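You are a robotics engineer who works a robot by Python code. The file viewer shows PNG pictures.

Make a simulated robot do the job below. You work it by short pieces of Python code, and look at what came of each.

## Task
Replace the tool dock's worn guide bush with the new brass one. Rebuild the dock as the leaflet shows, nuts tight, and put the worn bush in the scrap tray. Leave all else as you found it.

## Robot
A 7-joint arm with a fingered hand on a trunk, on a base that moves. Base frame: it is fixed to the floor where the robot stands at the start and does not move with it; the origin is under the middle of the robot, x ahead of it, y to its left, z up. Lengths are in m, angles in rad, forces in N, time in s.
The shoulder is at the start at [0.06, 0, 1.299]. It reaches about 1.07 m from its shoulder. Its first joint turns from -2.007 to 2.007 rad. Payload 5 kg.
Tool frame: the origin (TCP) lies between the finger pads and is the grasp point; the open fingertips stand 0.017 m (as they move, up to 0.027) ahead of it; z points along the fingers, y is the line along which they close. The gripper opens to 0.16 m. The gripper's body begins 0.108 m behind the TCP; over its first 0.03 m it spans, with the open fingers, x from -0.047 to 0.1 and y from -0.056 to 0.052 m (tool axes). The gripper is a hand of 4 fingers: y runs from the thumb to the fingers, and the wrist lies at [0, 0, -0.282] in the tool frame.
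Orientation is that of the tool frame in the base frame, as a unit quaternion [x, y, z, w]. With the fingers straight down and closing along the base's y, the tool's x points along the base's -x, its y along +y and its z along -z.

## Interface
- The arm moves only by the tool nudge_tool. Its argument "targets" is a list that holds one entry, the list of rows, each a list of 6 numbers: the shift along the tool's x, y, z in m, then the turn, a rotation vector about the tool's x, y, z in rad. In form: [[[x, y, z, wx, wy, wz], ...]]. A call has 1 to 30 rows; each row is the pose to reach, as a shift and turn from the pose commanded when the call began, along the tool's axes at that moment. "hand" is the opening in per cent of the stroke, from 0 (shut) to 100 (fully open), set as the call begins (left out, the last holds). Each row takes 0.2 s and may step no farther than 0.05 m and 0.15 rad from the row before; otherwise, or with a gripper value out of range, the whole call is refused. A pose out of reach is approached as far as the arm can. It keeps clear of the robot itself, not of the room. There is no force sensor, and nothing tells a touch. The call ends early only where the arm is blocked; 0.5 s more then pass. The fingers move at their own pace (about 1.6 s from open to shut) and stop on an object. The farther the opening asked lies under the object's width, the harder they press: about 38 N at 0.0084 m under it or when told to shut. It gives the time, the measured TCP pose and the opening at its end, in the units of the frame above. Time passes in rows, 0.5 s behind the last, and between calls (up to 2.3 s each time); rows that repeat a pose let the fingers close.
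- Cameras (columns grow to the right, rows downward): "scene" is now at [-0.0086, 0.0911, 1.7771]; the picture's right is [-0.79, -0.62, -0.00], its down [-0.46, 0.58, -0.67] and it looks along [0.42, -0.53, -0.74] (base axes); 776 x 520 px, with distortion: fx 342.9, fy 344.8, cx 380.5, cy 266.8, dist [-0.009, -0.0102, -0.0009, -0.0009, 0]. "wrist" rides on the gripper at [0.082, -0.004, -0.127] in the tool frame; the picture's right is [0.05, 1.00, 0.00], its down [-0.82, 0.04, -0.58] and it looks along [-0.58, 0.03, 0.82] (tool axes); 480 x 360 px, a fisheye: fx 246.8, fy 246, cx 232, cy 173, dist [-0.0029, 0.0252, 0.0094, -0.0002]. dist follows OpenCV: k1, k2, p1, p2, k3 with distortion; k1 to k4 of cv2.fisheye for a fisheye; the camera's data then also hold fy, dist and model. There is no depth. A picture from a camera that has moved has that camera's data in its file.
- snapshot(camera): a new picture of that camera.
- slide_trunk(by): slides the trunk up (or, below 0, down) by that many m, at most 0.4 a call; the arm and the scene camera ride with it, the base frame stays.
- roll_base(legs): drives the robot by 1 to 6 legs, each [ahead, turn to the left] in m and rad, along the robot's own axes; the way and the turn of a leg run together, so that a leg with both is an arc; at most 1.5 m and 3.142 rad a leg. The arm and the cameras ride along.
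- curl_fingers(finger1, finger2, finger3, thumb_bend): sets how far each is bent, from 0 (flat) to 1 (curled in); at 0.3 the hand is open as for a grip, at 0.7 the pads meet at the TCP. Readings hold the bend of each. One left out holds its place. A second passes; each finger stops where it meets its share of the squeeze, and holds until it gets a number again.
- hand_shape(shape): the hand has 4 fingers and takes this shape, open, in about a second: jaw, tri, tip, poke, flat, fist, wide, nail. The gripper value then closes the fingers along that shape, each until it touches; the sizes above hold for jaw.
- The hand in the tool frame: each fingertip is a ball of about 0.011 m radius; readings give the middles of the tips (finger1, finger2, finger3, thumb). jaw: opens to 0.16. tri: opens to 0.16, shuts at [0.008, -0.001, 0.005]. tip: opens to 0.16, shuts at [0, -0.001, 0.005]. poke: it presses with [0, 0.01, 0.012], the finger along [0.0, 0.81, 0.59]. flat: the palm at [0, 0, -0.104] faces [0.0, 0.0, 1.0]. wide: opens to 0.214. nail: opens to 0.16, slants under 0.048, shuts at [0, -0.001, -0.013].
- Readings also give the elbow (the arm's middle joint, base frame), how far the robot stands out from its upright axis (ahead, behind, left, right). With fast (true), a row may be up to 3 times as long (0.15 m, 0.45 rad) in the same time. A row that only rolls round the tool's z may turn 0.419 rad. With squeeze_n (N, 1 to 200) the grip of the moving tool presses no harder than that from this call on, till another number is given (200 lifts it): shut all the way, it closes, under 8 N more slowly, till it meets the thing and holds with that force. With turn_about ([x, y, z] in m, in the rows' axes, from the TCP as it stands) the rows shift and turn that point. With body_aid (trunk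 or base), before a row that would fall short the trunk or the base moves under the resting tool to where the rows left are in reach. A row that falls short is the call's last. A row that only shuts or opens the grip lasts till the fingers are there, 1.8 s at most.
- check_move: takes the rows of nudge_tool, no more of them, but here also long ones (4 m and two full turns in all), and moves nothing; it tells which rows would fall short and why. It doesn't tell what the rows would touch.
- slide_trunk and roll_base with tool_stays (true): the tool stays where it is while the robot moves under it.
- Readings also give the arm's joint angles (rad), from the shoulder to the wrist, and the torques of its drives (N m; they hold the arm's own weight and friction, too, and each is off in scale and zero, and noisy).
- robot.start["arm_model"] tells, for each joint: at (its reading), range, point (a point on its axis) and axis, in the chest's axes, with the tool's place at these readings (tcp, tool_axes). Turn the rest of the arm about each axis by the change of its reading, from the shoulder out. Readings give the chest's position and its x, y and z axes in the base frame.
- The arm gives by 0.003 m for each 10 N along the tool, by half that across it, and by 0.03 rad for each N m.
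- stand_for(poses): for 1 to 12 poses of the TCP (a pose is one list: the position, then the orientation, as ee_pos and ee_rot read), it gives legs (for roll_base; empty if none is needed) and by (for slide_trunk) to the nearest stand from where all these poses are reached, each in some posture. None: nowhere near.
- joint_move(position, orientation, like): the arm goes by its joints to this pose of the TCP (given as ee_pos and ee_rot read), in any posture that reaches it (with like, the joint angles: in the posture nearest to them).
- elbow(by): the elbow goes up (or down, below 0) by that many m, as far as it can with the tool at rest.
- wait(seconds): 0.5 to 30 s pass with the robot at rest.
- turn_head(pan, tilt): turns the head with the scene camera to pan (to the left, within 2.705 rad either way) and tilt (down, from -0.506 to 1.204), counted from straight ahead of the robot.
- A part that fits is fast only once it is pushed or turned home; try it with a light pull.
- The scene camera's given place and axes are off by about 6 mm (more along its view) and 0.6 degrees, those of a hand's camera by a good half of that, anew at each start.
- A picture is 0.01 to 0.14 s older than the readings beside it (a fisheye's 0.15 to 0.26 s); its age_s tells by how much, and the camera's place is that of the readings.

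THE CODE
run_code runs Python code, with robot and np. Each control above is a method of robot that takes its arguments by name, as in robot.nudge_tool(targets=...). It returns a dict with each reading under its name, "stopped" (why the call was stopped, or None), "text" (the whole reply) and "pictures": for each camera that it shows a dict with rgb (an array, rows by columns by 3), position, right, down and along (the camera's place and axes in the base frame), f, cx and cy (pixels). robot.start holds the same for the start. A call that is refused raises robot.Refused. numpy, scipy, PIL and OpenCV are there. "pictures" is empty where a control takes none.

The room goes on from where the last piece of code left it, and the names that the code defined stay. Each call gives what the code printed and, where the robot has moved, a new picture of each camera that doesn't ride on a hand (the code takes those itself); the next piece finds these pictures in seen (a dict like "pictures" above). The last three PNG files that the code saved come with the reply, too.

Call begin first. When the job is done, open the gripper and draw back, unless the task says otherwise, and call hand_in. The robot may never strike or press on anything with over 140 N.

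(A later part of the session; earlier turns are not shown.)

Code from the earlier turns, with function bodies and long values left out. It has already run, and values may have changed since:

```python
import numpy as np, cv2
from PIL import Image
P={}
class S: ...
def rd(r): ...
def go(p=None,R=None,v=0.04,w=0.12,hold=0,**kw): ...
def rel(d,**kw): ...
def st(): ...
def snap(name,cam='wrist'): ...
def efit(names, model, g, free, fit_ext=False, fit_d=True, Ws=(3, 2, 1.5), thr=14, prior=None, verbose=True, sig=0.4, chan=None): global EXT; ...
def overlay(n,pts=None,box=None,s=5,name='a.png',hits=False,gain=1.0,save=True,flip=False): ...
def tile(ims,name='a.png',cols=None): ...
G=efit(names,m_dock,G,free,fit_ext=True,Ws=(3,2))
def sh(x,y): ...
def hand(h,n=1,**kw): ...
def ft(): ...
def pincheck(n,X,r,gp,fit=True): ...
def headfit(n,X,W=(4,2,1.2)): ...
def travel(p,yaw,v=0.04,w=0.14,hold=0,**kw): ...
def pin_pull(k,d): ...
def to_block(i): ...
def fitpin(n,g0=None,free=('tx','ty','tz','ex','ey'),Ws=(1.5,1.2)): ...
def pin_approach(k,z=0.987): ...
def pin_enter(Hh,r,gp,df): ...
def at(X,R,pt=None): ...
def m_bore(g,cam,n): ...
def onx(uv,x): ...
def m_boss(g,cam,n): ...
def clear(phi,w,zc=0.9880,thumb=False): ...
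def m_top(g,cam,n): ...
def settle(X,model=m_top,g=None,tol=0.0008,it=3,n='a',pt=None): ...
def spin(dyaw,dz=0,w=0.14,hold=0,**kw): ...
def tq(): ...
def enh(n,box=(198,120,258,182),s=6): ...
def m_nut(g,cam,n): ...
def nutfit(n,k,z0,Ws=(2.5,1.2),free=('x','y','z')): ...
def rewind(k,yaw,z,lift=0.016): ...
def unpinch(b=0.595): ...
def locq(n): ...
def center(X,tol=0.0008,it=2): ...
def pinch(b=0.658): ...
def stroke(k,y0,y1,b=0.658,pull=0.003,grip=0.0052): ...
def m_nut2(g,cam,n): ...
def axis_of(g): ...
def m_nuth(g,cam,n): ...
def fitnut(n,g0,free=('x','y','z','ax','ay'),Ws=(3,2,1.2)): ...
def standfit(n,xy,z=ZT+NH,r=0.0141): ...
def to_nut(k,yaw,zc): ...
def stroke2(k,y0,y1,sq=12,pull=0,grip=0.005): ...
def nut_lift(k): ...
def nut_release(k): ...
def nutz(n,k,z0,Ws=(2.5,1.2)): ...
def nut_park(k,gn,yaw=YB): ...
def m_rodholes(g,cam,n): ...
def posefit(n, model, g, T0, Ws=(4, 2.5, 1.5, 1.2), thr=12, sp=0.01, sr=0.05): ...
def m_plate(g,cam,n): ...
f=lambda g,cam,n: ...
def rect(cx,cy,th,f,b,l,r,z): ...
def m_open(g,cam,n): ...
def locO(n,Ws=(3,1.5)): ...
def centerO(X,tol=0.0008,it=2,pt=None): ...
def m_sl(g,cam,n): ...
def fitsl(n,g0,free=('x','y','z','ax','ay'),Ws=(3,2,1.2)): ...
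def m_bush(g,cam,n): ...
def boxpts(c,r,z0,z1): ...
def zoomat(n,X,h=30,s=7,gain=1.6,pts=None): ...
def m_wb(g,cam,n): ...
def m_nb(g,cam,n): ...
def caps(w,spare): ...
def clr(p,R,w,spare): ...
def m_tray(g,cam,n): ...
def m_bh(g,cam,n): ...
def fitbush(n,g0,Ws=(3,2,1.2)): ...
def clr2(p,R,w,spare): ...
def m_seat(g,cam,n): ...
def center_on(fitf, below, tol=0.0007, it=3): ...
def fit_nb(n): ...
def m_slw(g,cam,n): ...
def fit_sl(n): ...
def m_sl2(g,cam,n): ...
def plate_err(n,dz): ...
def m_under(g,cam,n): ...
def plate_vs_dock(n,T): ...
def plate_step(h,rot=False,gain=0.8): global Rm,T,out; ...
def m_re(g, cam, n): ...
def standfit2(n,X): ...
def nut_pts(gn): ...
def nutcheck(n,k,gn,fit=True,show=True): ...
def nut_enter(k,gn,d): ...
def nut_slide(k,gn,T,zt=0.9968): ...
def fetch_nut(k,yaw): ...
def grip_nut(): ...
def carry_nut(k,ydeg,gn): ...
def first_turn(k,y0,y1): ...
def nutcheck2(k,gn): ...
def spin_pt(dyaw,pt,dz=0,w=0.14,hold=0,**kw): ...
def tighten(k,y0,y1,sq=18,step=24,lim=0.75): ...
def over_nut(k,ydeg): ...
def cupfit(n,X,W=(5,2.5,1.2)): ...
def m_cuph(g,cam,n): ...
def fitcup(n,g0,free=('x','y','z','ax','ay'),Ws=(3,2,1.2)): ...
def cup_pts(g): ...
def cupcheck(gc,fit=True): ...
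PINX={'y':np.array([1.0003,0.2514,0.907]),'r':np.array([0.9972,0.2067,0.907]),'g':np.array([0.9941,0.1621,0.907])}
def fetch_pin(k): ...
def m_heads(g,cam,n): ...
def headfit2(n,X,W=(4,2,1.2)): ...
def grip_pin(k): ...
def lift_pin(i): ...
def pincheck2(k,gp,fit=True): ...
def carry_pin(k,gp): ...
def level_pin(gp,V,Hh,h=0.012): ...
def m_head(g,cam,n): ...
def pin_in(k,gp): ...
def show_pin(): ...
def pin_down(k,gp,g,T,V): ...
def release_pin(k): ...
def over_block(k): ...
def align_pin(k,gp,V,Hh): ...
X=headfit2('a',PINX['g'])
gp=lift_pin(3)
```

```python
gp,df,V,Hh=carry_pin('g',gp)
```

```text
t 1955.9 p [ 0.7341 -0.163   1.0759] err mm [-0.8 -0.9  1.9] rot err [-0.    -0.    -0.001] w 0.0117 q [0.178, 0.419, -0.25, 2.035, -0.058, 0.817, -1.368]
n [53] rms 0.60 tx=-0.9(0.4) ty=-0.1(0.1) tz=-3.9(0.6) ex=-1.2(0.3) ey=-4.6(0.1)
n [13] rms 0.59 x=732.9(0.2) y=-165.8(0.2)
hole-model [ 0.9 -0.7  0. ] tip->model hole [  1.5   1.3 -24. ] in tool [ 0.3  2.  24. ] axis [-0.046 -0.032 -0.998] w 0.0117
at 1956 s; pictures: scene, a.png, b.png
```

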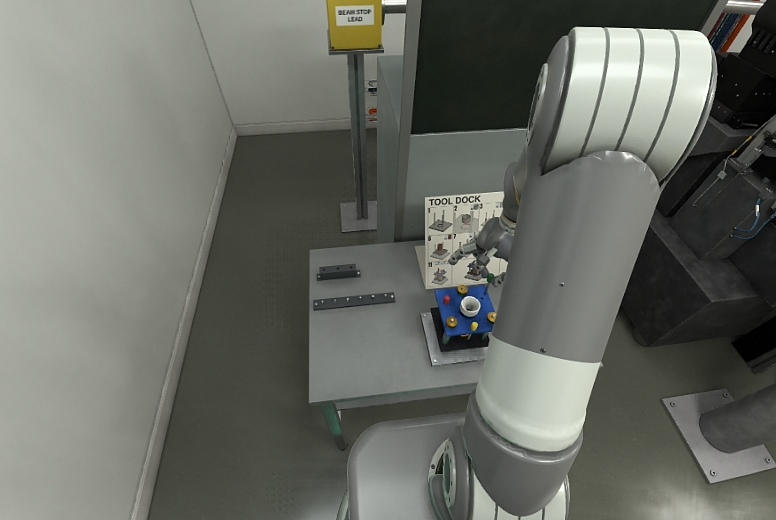

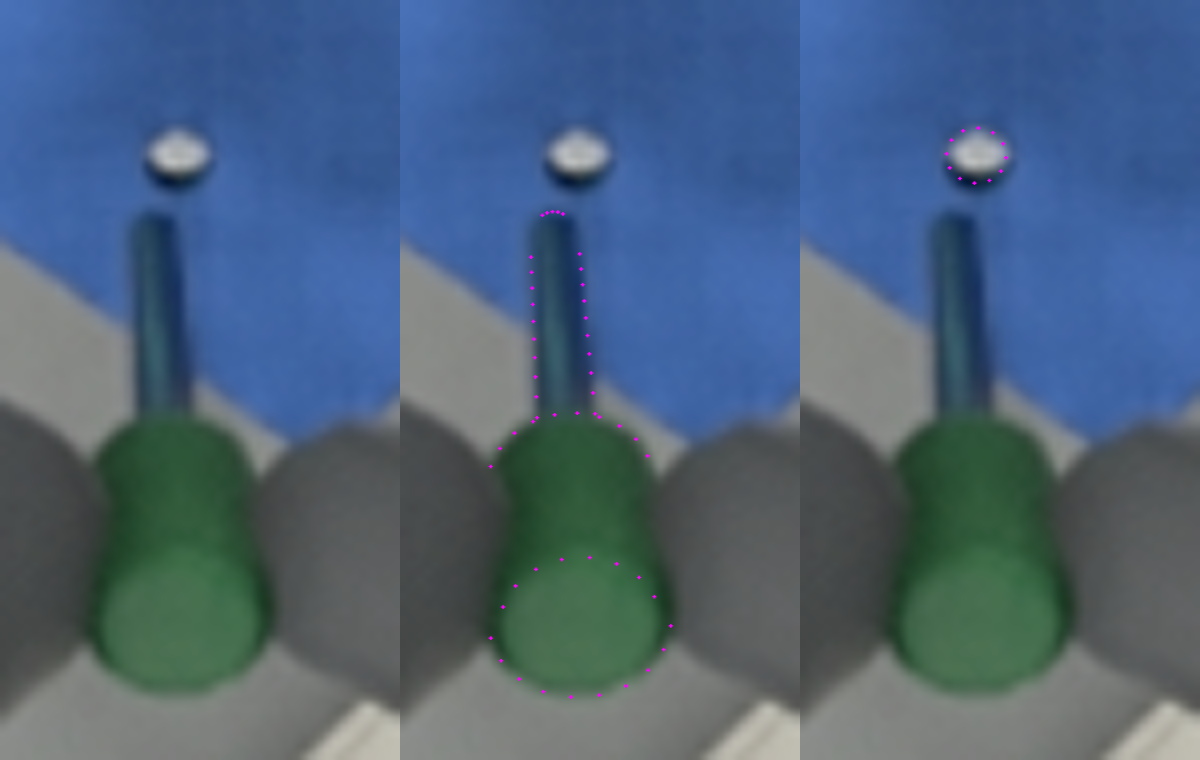

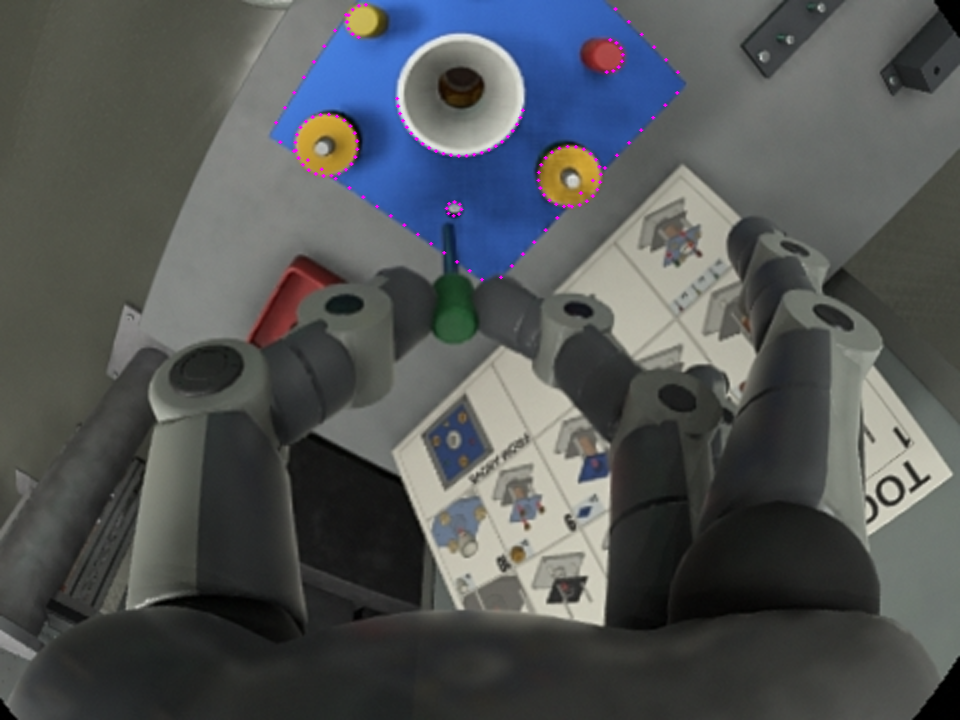

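```python
gp,df,V=align_pin('g',gp,V,Hh)
```

```text
n [53] rms 0.66 tx=-0.9(0.4) ty=0.0(0.1) tz=-4.0(0.6) ex=-1.4(0.3) ey=-4.7(0.1)
n [15] rms 0.55 x=732.7(0.2) y=-166.5(0.2)
hole-model [-0.2 -0.7  0. ] tip->model hole [ -1.2   2.6 -14.1] in tool [ 2.8 -0.5 14.1] axis [ 0.001 -0.005 -1.   ] w 0.0117
n [50] rms 0.59 tx=-0.6(0.4) ty=0.0(0.1) tz=-4.2(0.6) ex=-1.3(0.3) ey=-4.7(0.1)
hole-model [0. 0. 0.] tip->model hole [ 0.  -2.  -7.4] in tool [-1.7 -1.4  7.3] axis [ 0.002 -0.008 -1.   ] w 0.0117
n [51] rms 0.59 tx=-0.5(0.4) ty=-0.0(0.1) tz=-4.4(0.6) ex=-1.1(0.3) ey=-4.6(0.1)
hole-model [0. 0. 0.] tip->model hole [-0.1 -1.  -5.2] in tool [-0.8 -0.9  5.2] axis [ 0.003 -0.005 -1.   ] w 0.0115
n [51] rms 0.69 tx=-0.2(0.4) ty=-0.5(0.1) tz=-4.5(0.6) ex=-0.6(0.3) ey=-2.2(0.2)
hole-model [0. 0. 0.] tip->model hole [-1.7 -1.2 -5.1] in tool [-0.2 -2.3  5. ] axis [ 0.033  0.016 -0.999] w 0.01
n [51] rms 0.68 tx=0.0(0.4) ty=-0.4(0.1) tz=-4.7(0.6) ex=-0.9(0.3) ey=-2.6(0.2)
hole-model [0. 0. 0.] tip->model hole [-0.5 -0.8 -5.1] in tool [-0.4 -1.2  5.1] axis [ 0.032  0.005 -0.999] w 0.01
n [51] rms 0.69 tx=0.1(0.4) ty=-0.5(0.1) tz=-4.9(0.6) ex=-0.7(0.3) ey=-2.5(0.2)
hole-model [0. 0. 0.] tip->model hole [-0.4 -0.1 -4.3] in tool [ 0.1 -0.6  4.2] axis [ 0.031  0.01  -0.999] w 0.01
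at 1965 s; pictures: scene, a.png
```

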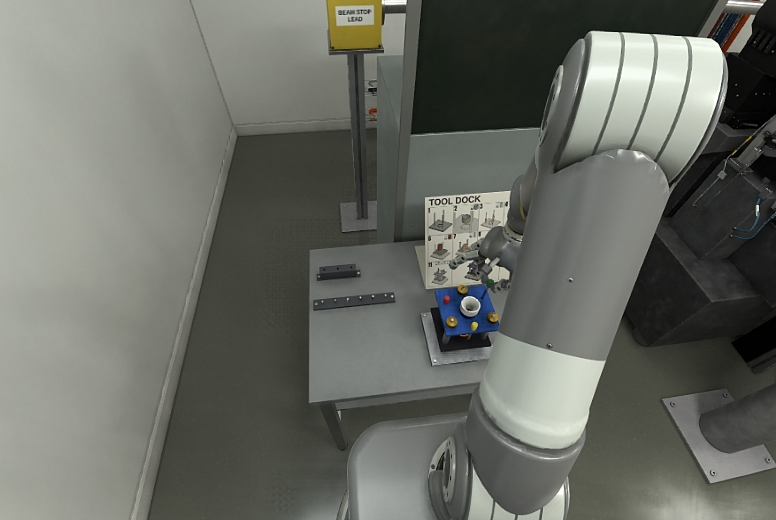

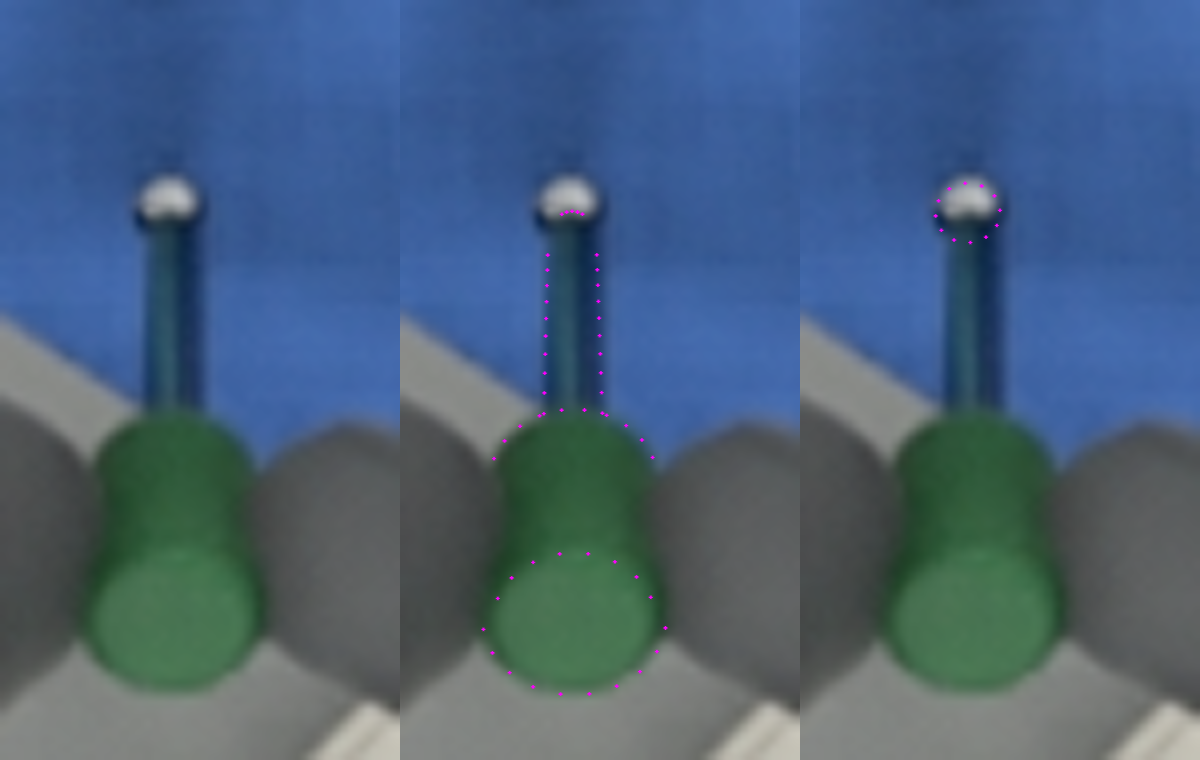

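```python
gp['tz']=-0.004; gp['tx']=-0.0006
g,T,V=pin_in('g',gp)
dd=S.cR.apply([0.0004,-0.0003,0]); rel([dd[0],dd[1],-0.010],v=0.0015,hold=3); g,T,V=pin_in('g',gp); show_pin()
```

```text
head top z 1.0589 off [1.8 1.3] tz -3.9 ty -0.6 w 0.01
head top z 1.0502 off [3.7 1.1] tz -4.4 ty -1.3 w 0.008
at 1967 s; pictures: scene, a.png
```

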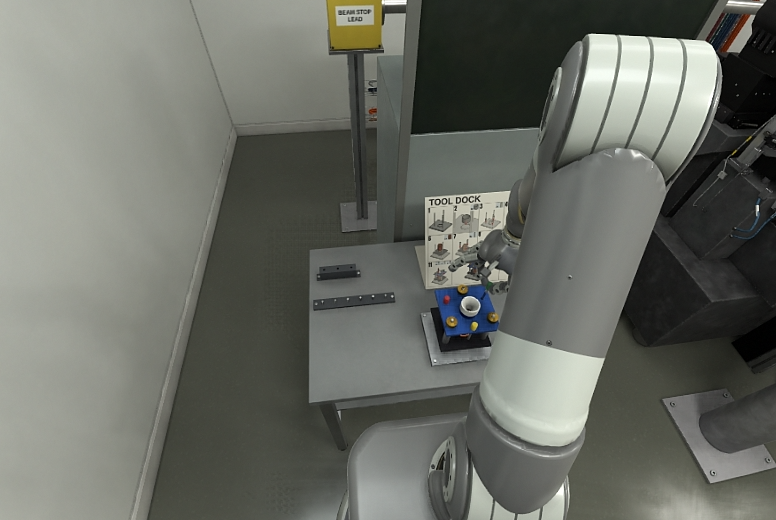

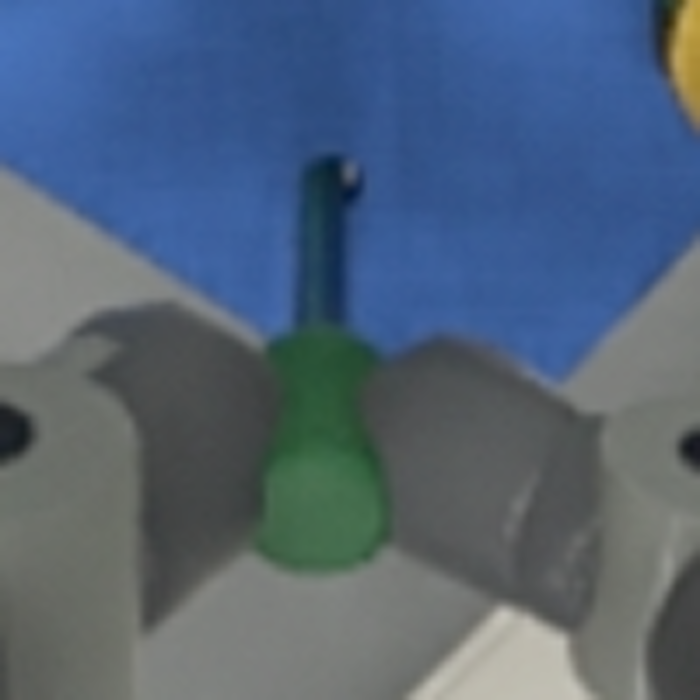

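```python
rel([0.0022,0.0006,-0.004],v=0.0015,hold=3); g,T,V=pin_in('g',g)
g,T,V=pin_down('g',gp,g,T,V)
```

```text
head top z 1.0450 off [0.6 0.4] tz -3.8 ty -1.0 w 0.0058
head top z 1.0345 off [ 0.4 -0.5] tz -3.9 ty -0.4 w 0.0055
head top z 1.0252 off [-0.2  0.2] tz -4.0 ty -0.3 w 0.0055
head top z 1.0142 off [-0.6  0.4] tz -4.0 ty -0.2 w 0.0054
head top z 1.0042 off [0.7 0.5] tz -3.7 ty -0.2 w 0.0054
head top z 0.9990 off [-0.3 -1.3] tz -3.8 ty -0.4 w 0.0054
t 1977.7 p [ 0.7329 -0.1636  0.9933] err mm [-0.9  0.6 -0.4] rot err [-0.005 -0.003 -0.002] w 0.0054 q [0.295, 0.565, -0.152, 2.072, 0.133, 0.574, -1.443]
at 1978 s; pictures: scene, a.png
```

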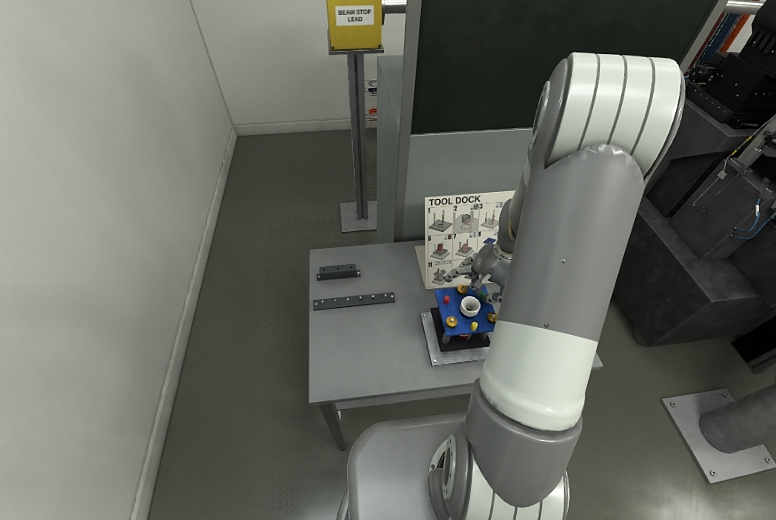

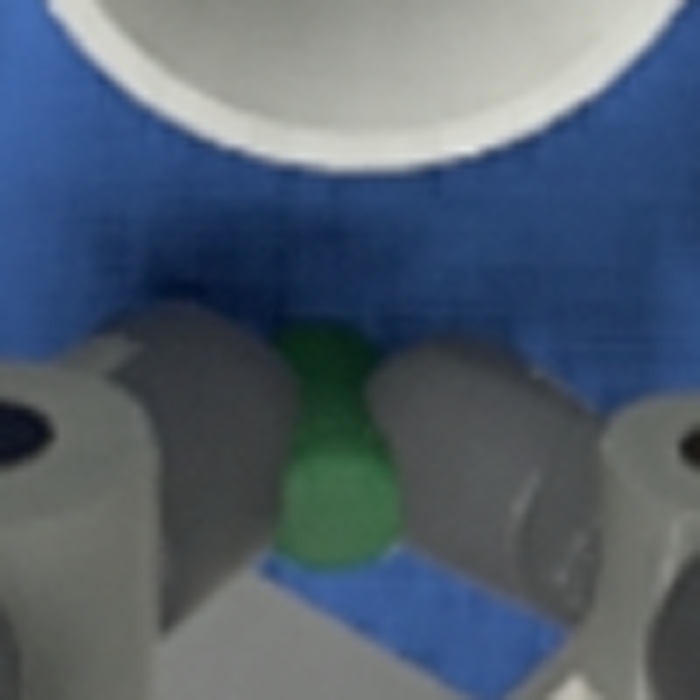

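```python
release_pin('g')
rel([0,0,1.11-S.cp[2]],v=0.03)
for n in ['w1','w2','w3','w4']+['c%d'%i for i in range(9)]+['f0','f1','f2','f3']:
    p=P[n]
    if 'cp' in p:
        z=p['cR'].apply([0,0,1]); y=p['cR'].apply([0,1,0]); print(n,np.round(p['cp'],3),'z',np.round(z,2),'yaw',round(np.degrees(np.arctan2(-y[0],y[1]))%360))
tile([cv2.resize(P[n]['rgb'],None,fx=0.8,fy=0.8) for n in ['c%d'%i for i in range(9)]+['f0','f1','f2']],cols=4)
```

```text
n [32] rms 0.54 x=733.5(0.2) y=-165.5(0.3) z=995.8(0.7)
w1 [ 0.62 -0.25  1.25] z [-0. -0. -1.] yaw 355
w2 [ 0.86  -0.277  1.035] z [ 0.39 -0.02 -0.92] yaw 357
w3 [ 0.87  -0.407  1.035] z [ 0.39 -0.02 -0.92] yaw 357
w4 [ 0.88  -0.137  1.045] z [ 0.39 -0.02 -0.92] yaw 357
c0 [ 0.7  -0.1   1.09] z [-0.  0. -1.] yaw 360
c1 [ 0.7  -0.1   1.09] z [ 0.  0. -1.] yaw 60
c2 [ 0.7  -0.1   1.09] z [-0. -0. -1.] yaw 120
c3 [ 0.7  -0.1   1.09] z [-0.  0. -1.] yaw 180
c4 [ 0.7  -0.1   1.09] z [ 0. -0. -1.] yaw 240
c5 [ 0.7  -0.1   1.09] z [ 0.  0. -1.] yaw 300
c6 [0.7  0.   1.15] z [ 0.  0. -1.] yaw 270
c7 [0.7  0.03 1.1 ] z [-0.   -0.39 -0.92] yaw 270
c8 [0.704 0.065 1.006] z [ 0.   -0.64 -0.76] yaw 270
f0 [0.93 0.2  0.98] z [-0.  0. -1.] yaw 270
f1 [0.97 0.22 0.96] z [ 0.  0. -1.] yaw 180
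f2 [0.97 0.22 0.96] z [ 0. -0. -1.] yaw 90
f3 [0.97 0.22 0.96] z [ 0. -0. -1.] yaw 0
at 1984 s; pictures: scene, b.png, a.png
```

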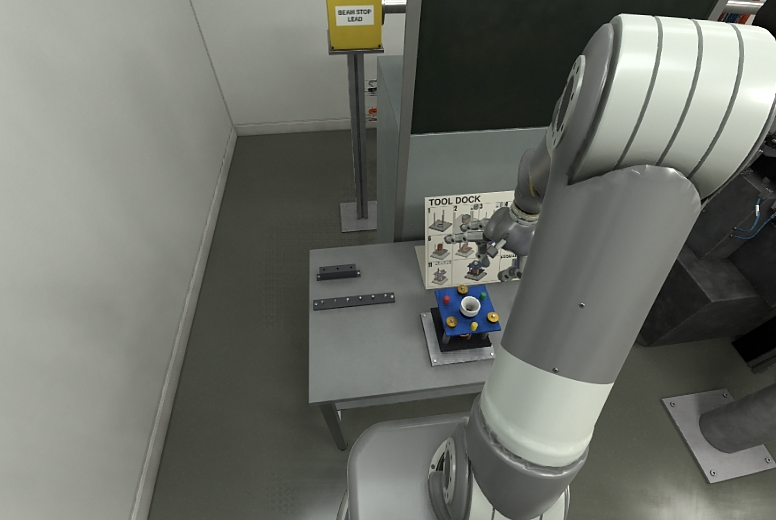

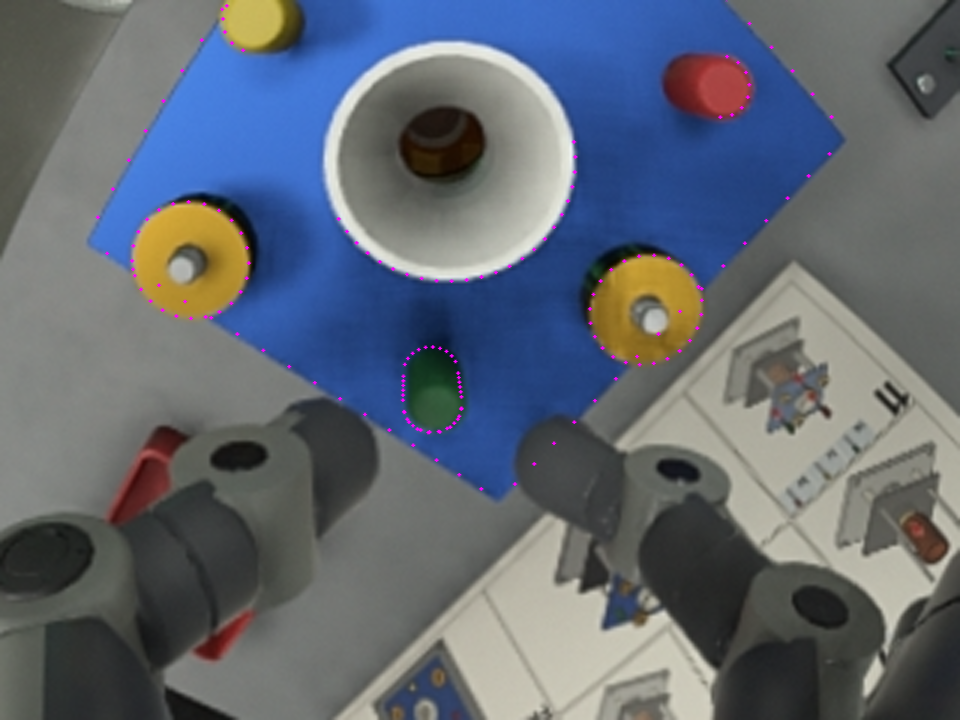

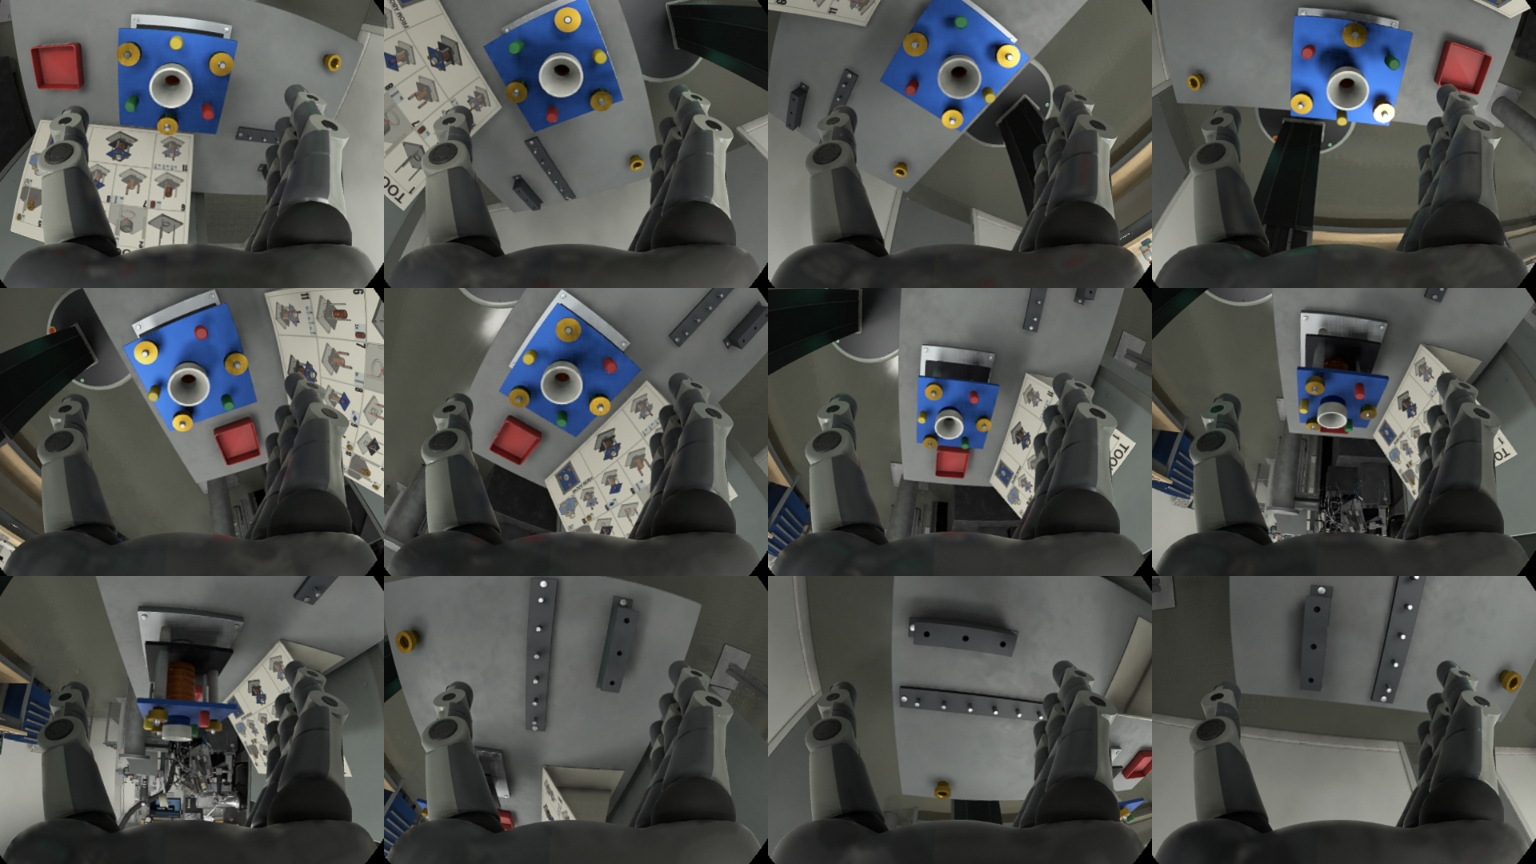

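```python
rd(robot.hand_shape(shape='jaw'))
for i,yd in ((1,60),(2,120),(3,180),(4,240),(5,300),(0,360)):
    if i==1: travel([0.7,-0.1,1.11],np.radians(180),w=0.14)
    travel([0.7,-0.1,1.09],np.radians(yd),hold=5); snap('e%d'%i)
travel(P['c6']['cp'],np.radians(270),hold=5); snap('e6')
go(P['c7']['cp'],P['c7']['cR'],v=0.02,w=0.08,hold=5); snap('e7')
go(P['c8']['cp'],P['c8']['cR'],v=0.015,w=0.06,hold=5); snap('e8')
go(P['c7']['cp'],P['c7']['cR'],v=0.015,w=0.06); travel([0.7,0.03,1.15],np.radians(270))
cr=lambda n,b,s: cv2.resize(P[n]['rgb'][b[1]:b[3],b[0]:b[2]],None,fx=s,fy=s,interpolation=cv2.INTER_CUBIC)
tile([overlay('c8',None,box=(150,25,320,220),s=4,gain=1.5,save=False),overlay('e8',None,box=(150,25,320,220),s=4,gain=1.5,save=False)],'a.png')
tile([cr('c0',(20,0,340,200),2.4),cr('e0',(20,0,340,200),2.4),cr('c7',(160,10,330,210),2.4),cr('e7',(160,10,330,210),2.4)],'b.png',cols=2)
free=['Rz','Lz','Bz','hz','uz','pz','ux','uy','cx','cy']
full=dict(y=1,g=1,r=1,cup=1,R=1,L=1,B=1,plate=1)
for pre in 'ce':
    ns=[pre+str(i) for i in range(8)]
    for n in ns: P[n]['have']=full
    print(pre); Gx=efit(ns,m_top,G,free+['yx','yy','gx','gy','rx','ry'],Ws=(3,2,1.2))
```

```text
c
n [176, 172, 171, 179, 179, 164, 163, 167] rms 0.52 Rz=992.6(0.3) Lz=992.7(0.3) Bz=992.6(0.3) hz=995.5(0.3) uz=1011.1(0.2) pz=974.3(0.2) ux=700.0(0.1) uy=-113.4(0.1) cx=700.5(0.1) cy=-113.3(0.1) yx=651.9(0.1) yy=-110.3(0.1) gx=732.1(0.1) gy=-165.9(0.1) rx=739.1(0.1) ry=-66.2(0.1)
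e
n [173, 176, 172, 179, 177, 166, 164, 164] rms 0.51 Rz=992.2(0.3) Lz=992.2(0.3) Bz=992.2(0.3) hz=995.2(0.3) uz=1010.8(0.2) pz=973.9(0.2) ux=701.5(0.1) uy=-114.3(0.1) cx=701.2(0.1) cy=-113.6(0.1) yx=652.1(0.1) yy=-110.3(0.1) gx=733.2(0.1) gy=-165.8(0.1) rx=740.4(0.1) ry=-65.9(0.1)
at 2019 s; pictures: scene, a.png, b.png
```

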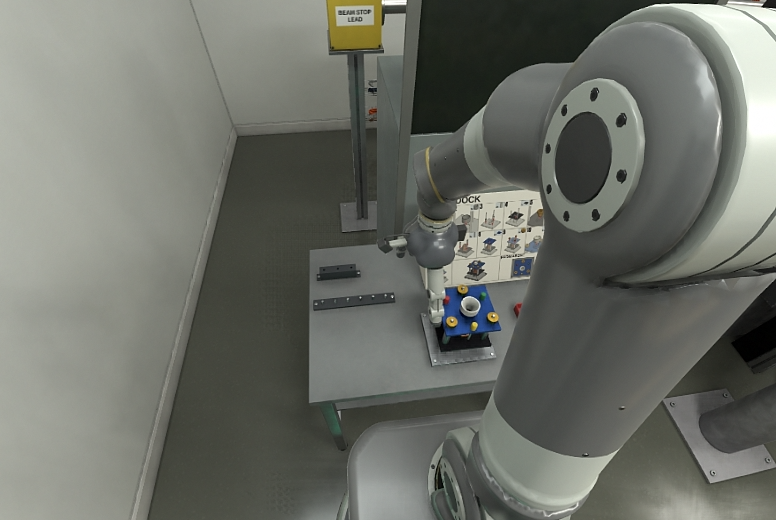

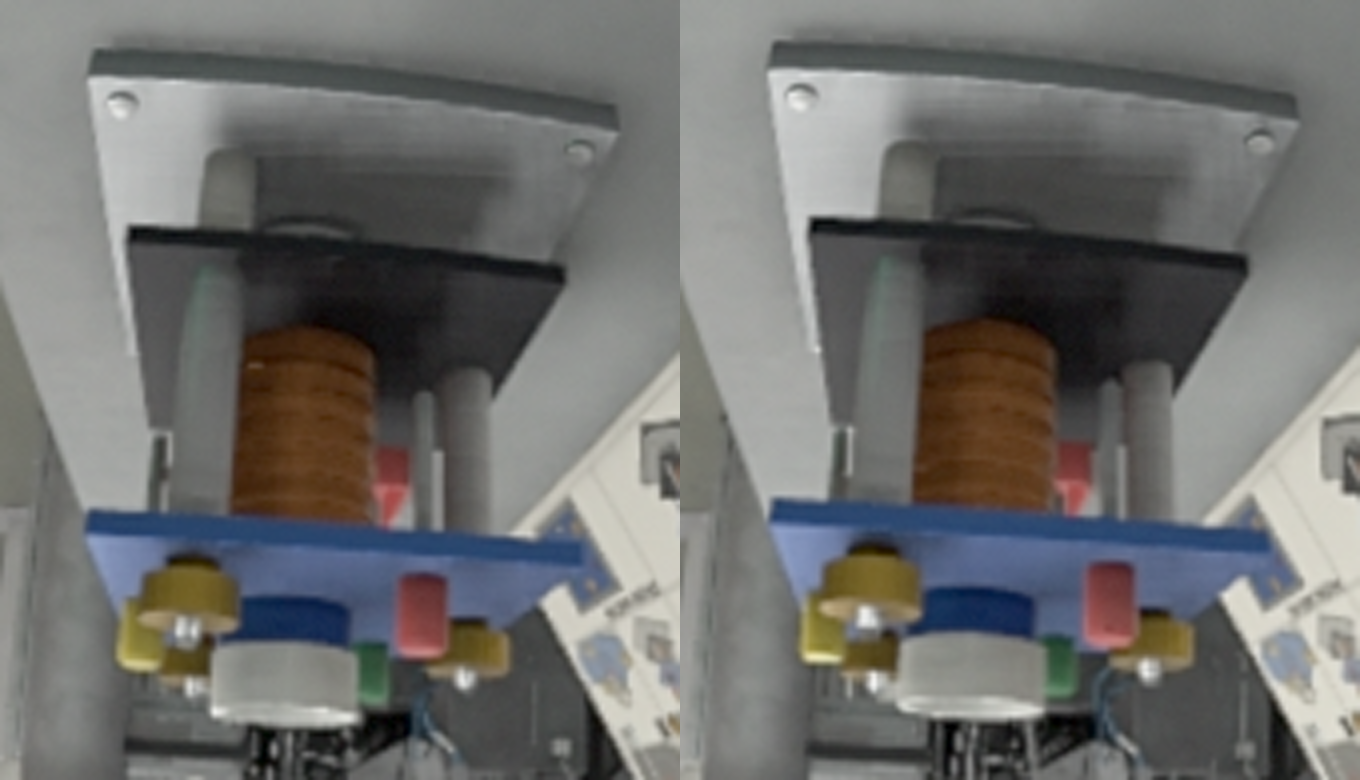

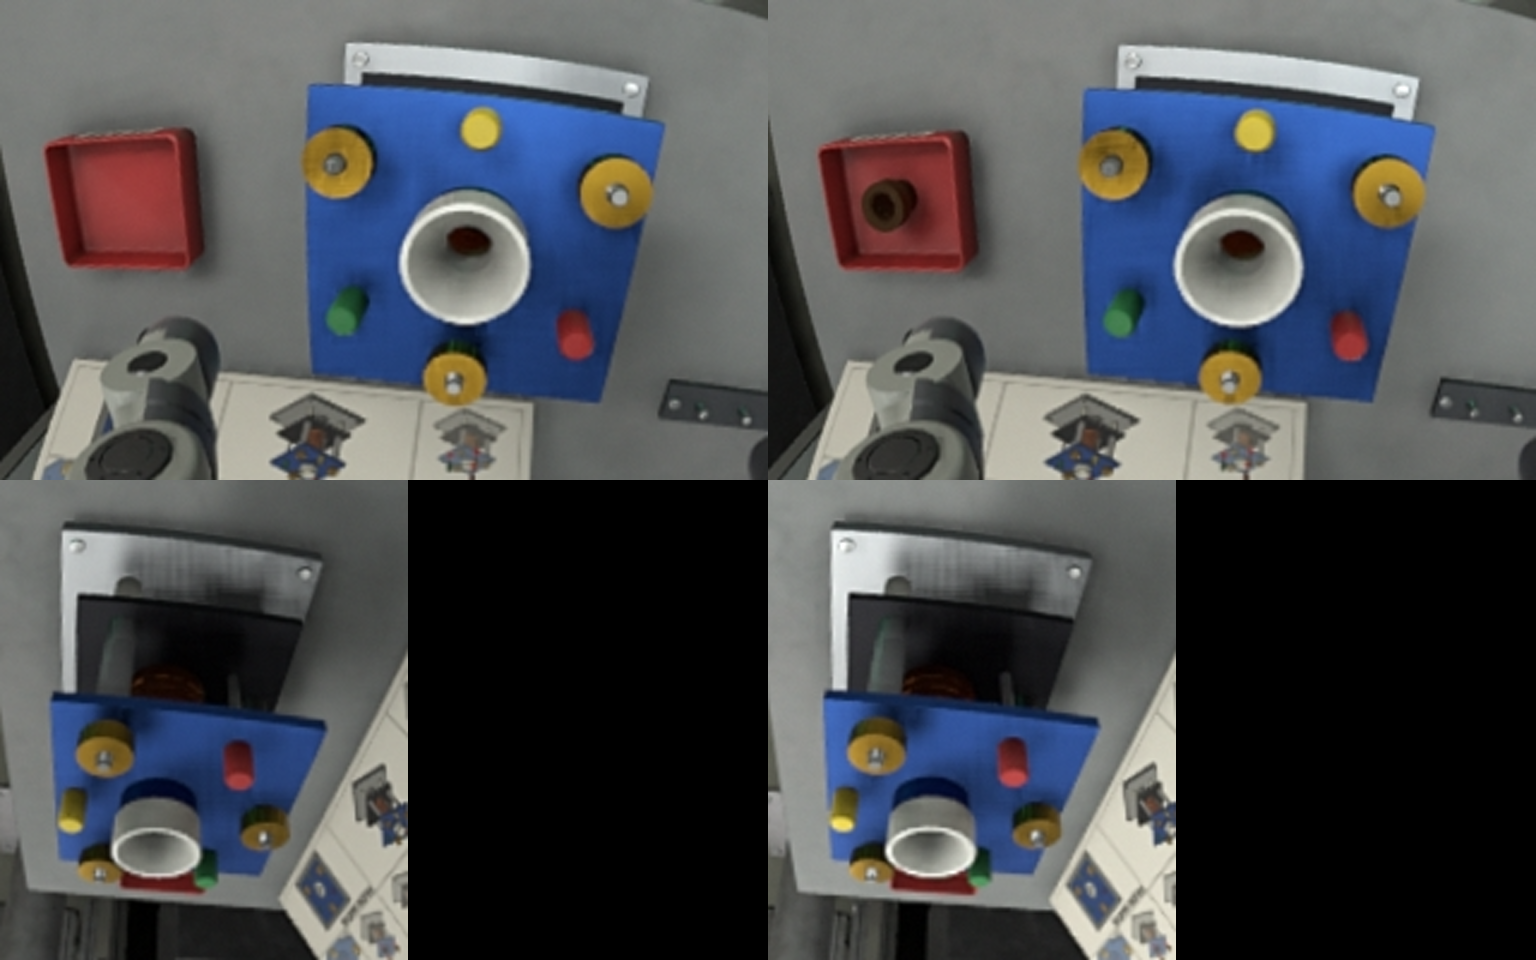

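```python
travel([0.66,0.16,1.20],np.radians(270),v=0.03,hold=3); st(); ft()
snap('s_end','scene')
Image.fromarray(cv2.resize(P['s_end']['rgb'][170:410,290:620],None,fx=4,fy=4,interpolation=cv2.INTER_CUBIC)).save('a.png')
tile([cv2.resize(P[n]['rgb'][::-1,::-1][90:360,60:420],None,fx=2.1,fy=2.1,interpolation=cv2.INTER_CUBIC) for n in ('w2','w3')],'b.png')
```

```text
t 2020.6 p [0.6615 0.1587 1.2017] err mm [ 1.5 -1.3  1.7] rot err [-0. -0.  0.] w 0.1598 q [-0.295, -0.045, 0.075, 2.243, -0.295, 1.105, -0.014]
w 0.1598 bend [0.3, 0.3, 0.3, 0.3] [[29.9, 90.7, 7.4], [0.3, 89.9, 5.7], [-30.0, 90.5, 6.2], [0.0, -92.8, 3.7]]
at 2021 s; pictures: scene, a.png, b.png
```

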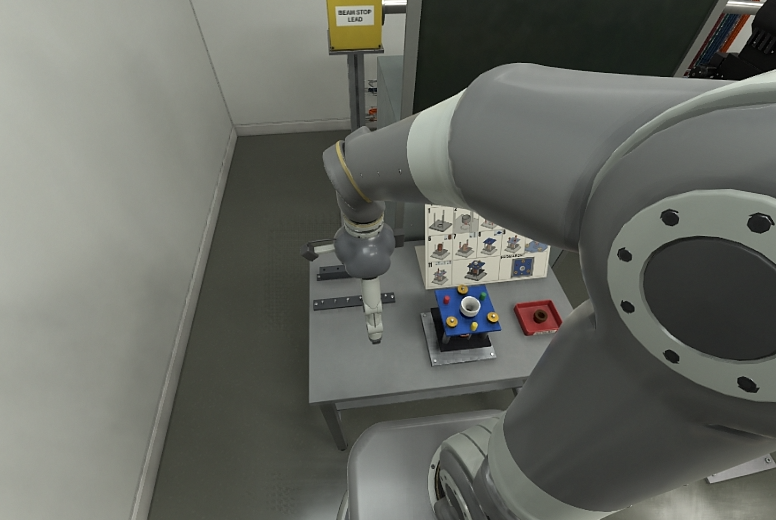

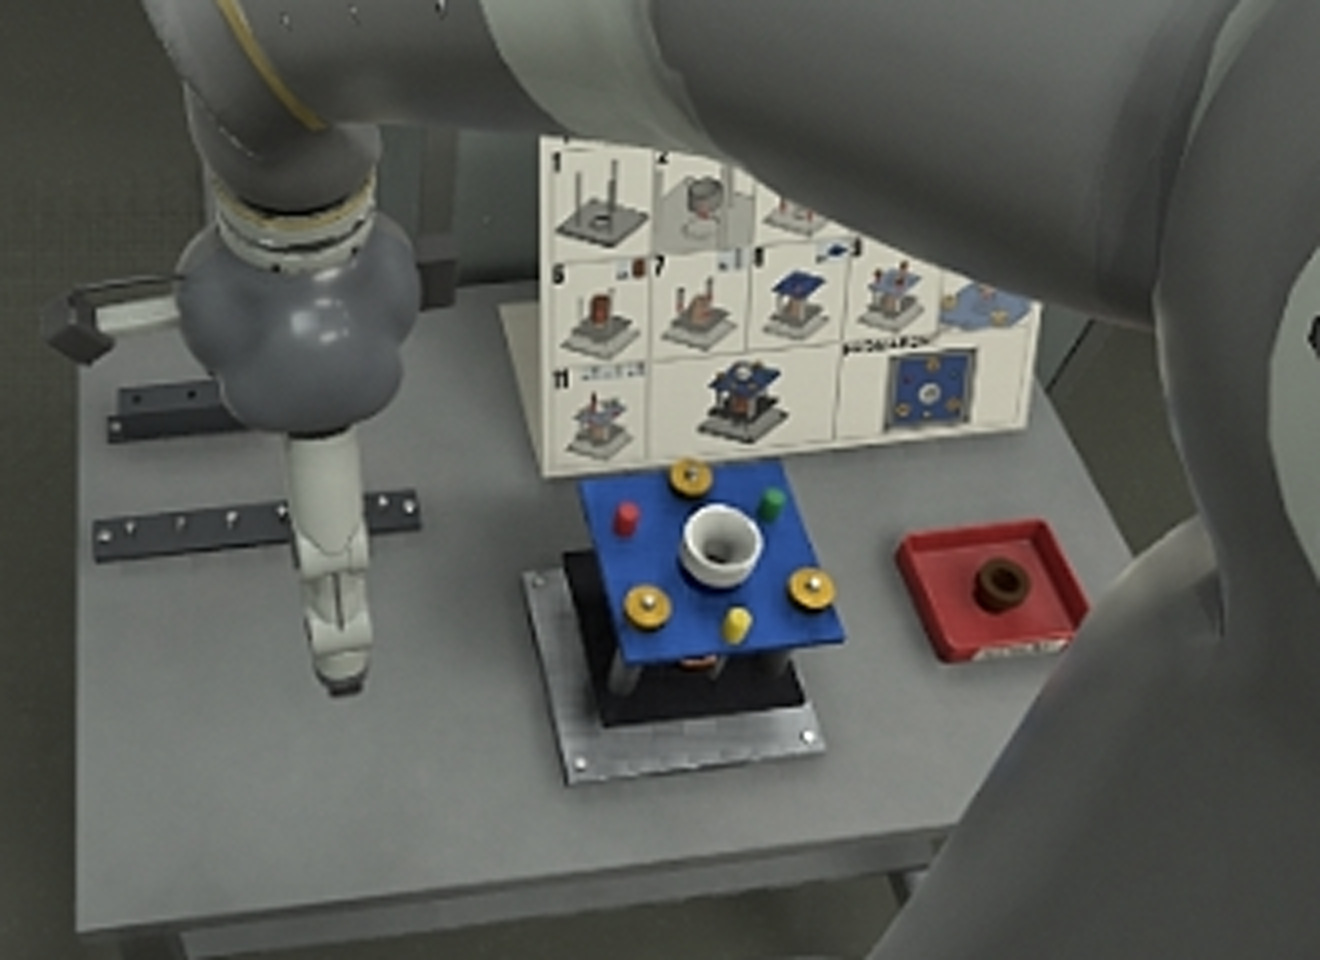

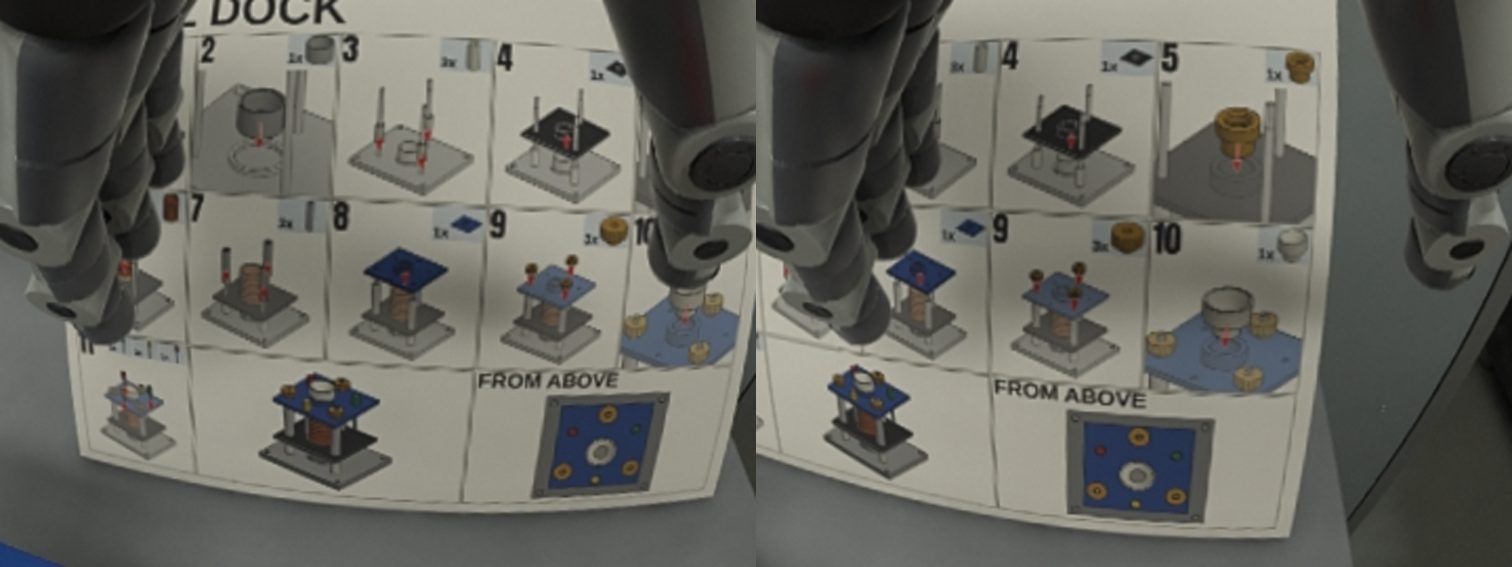

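Request:
hand_in()

```text
Handed in.
```

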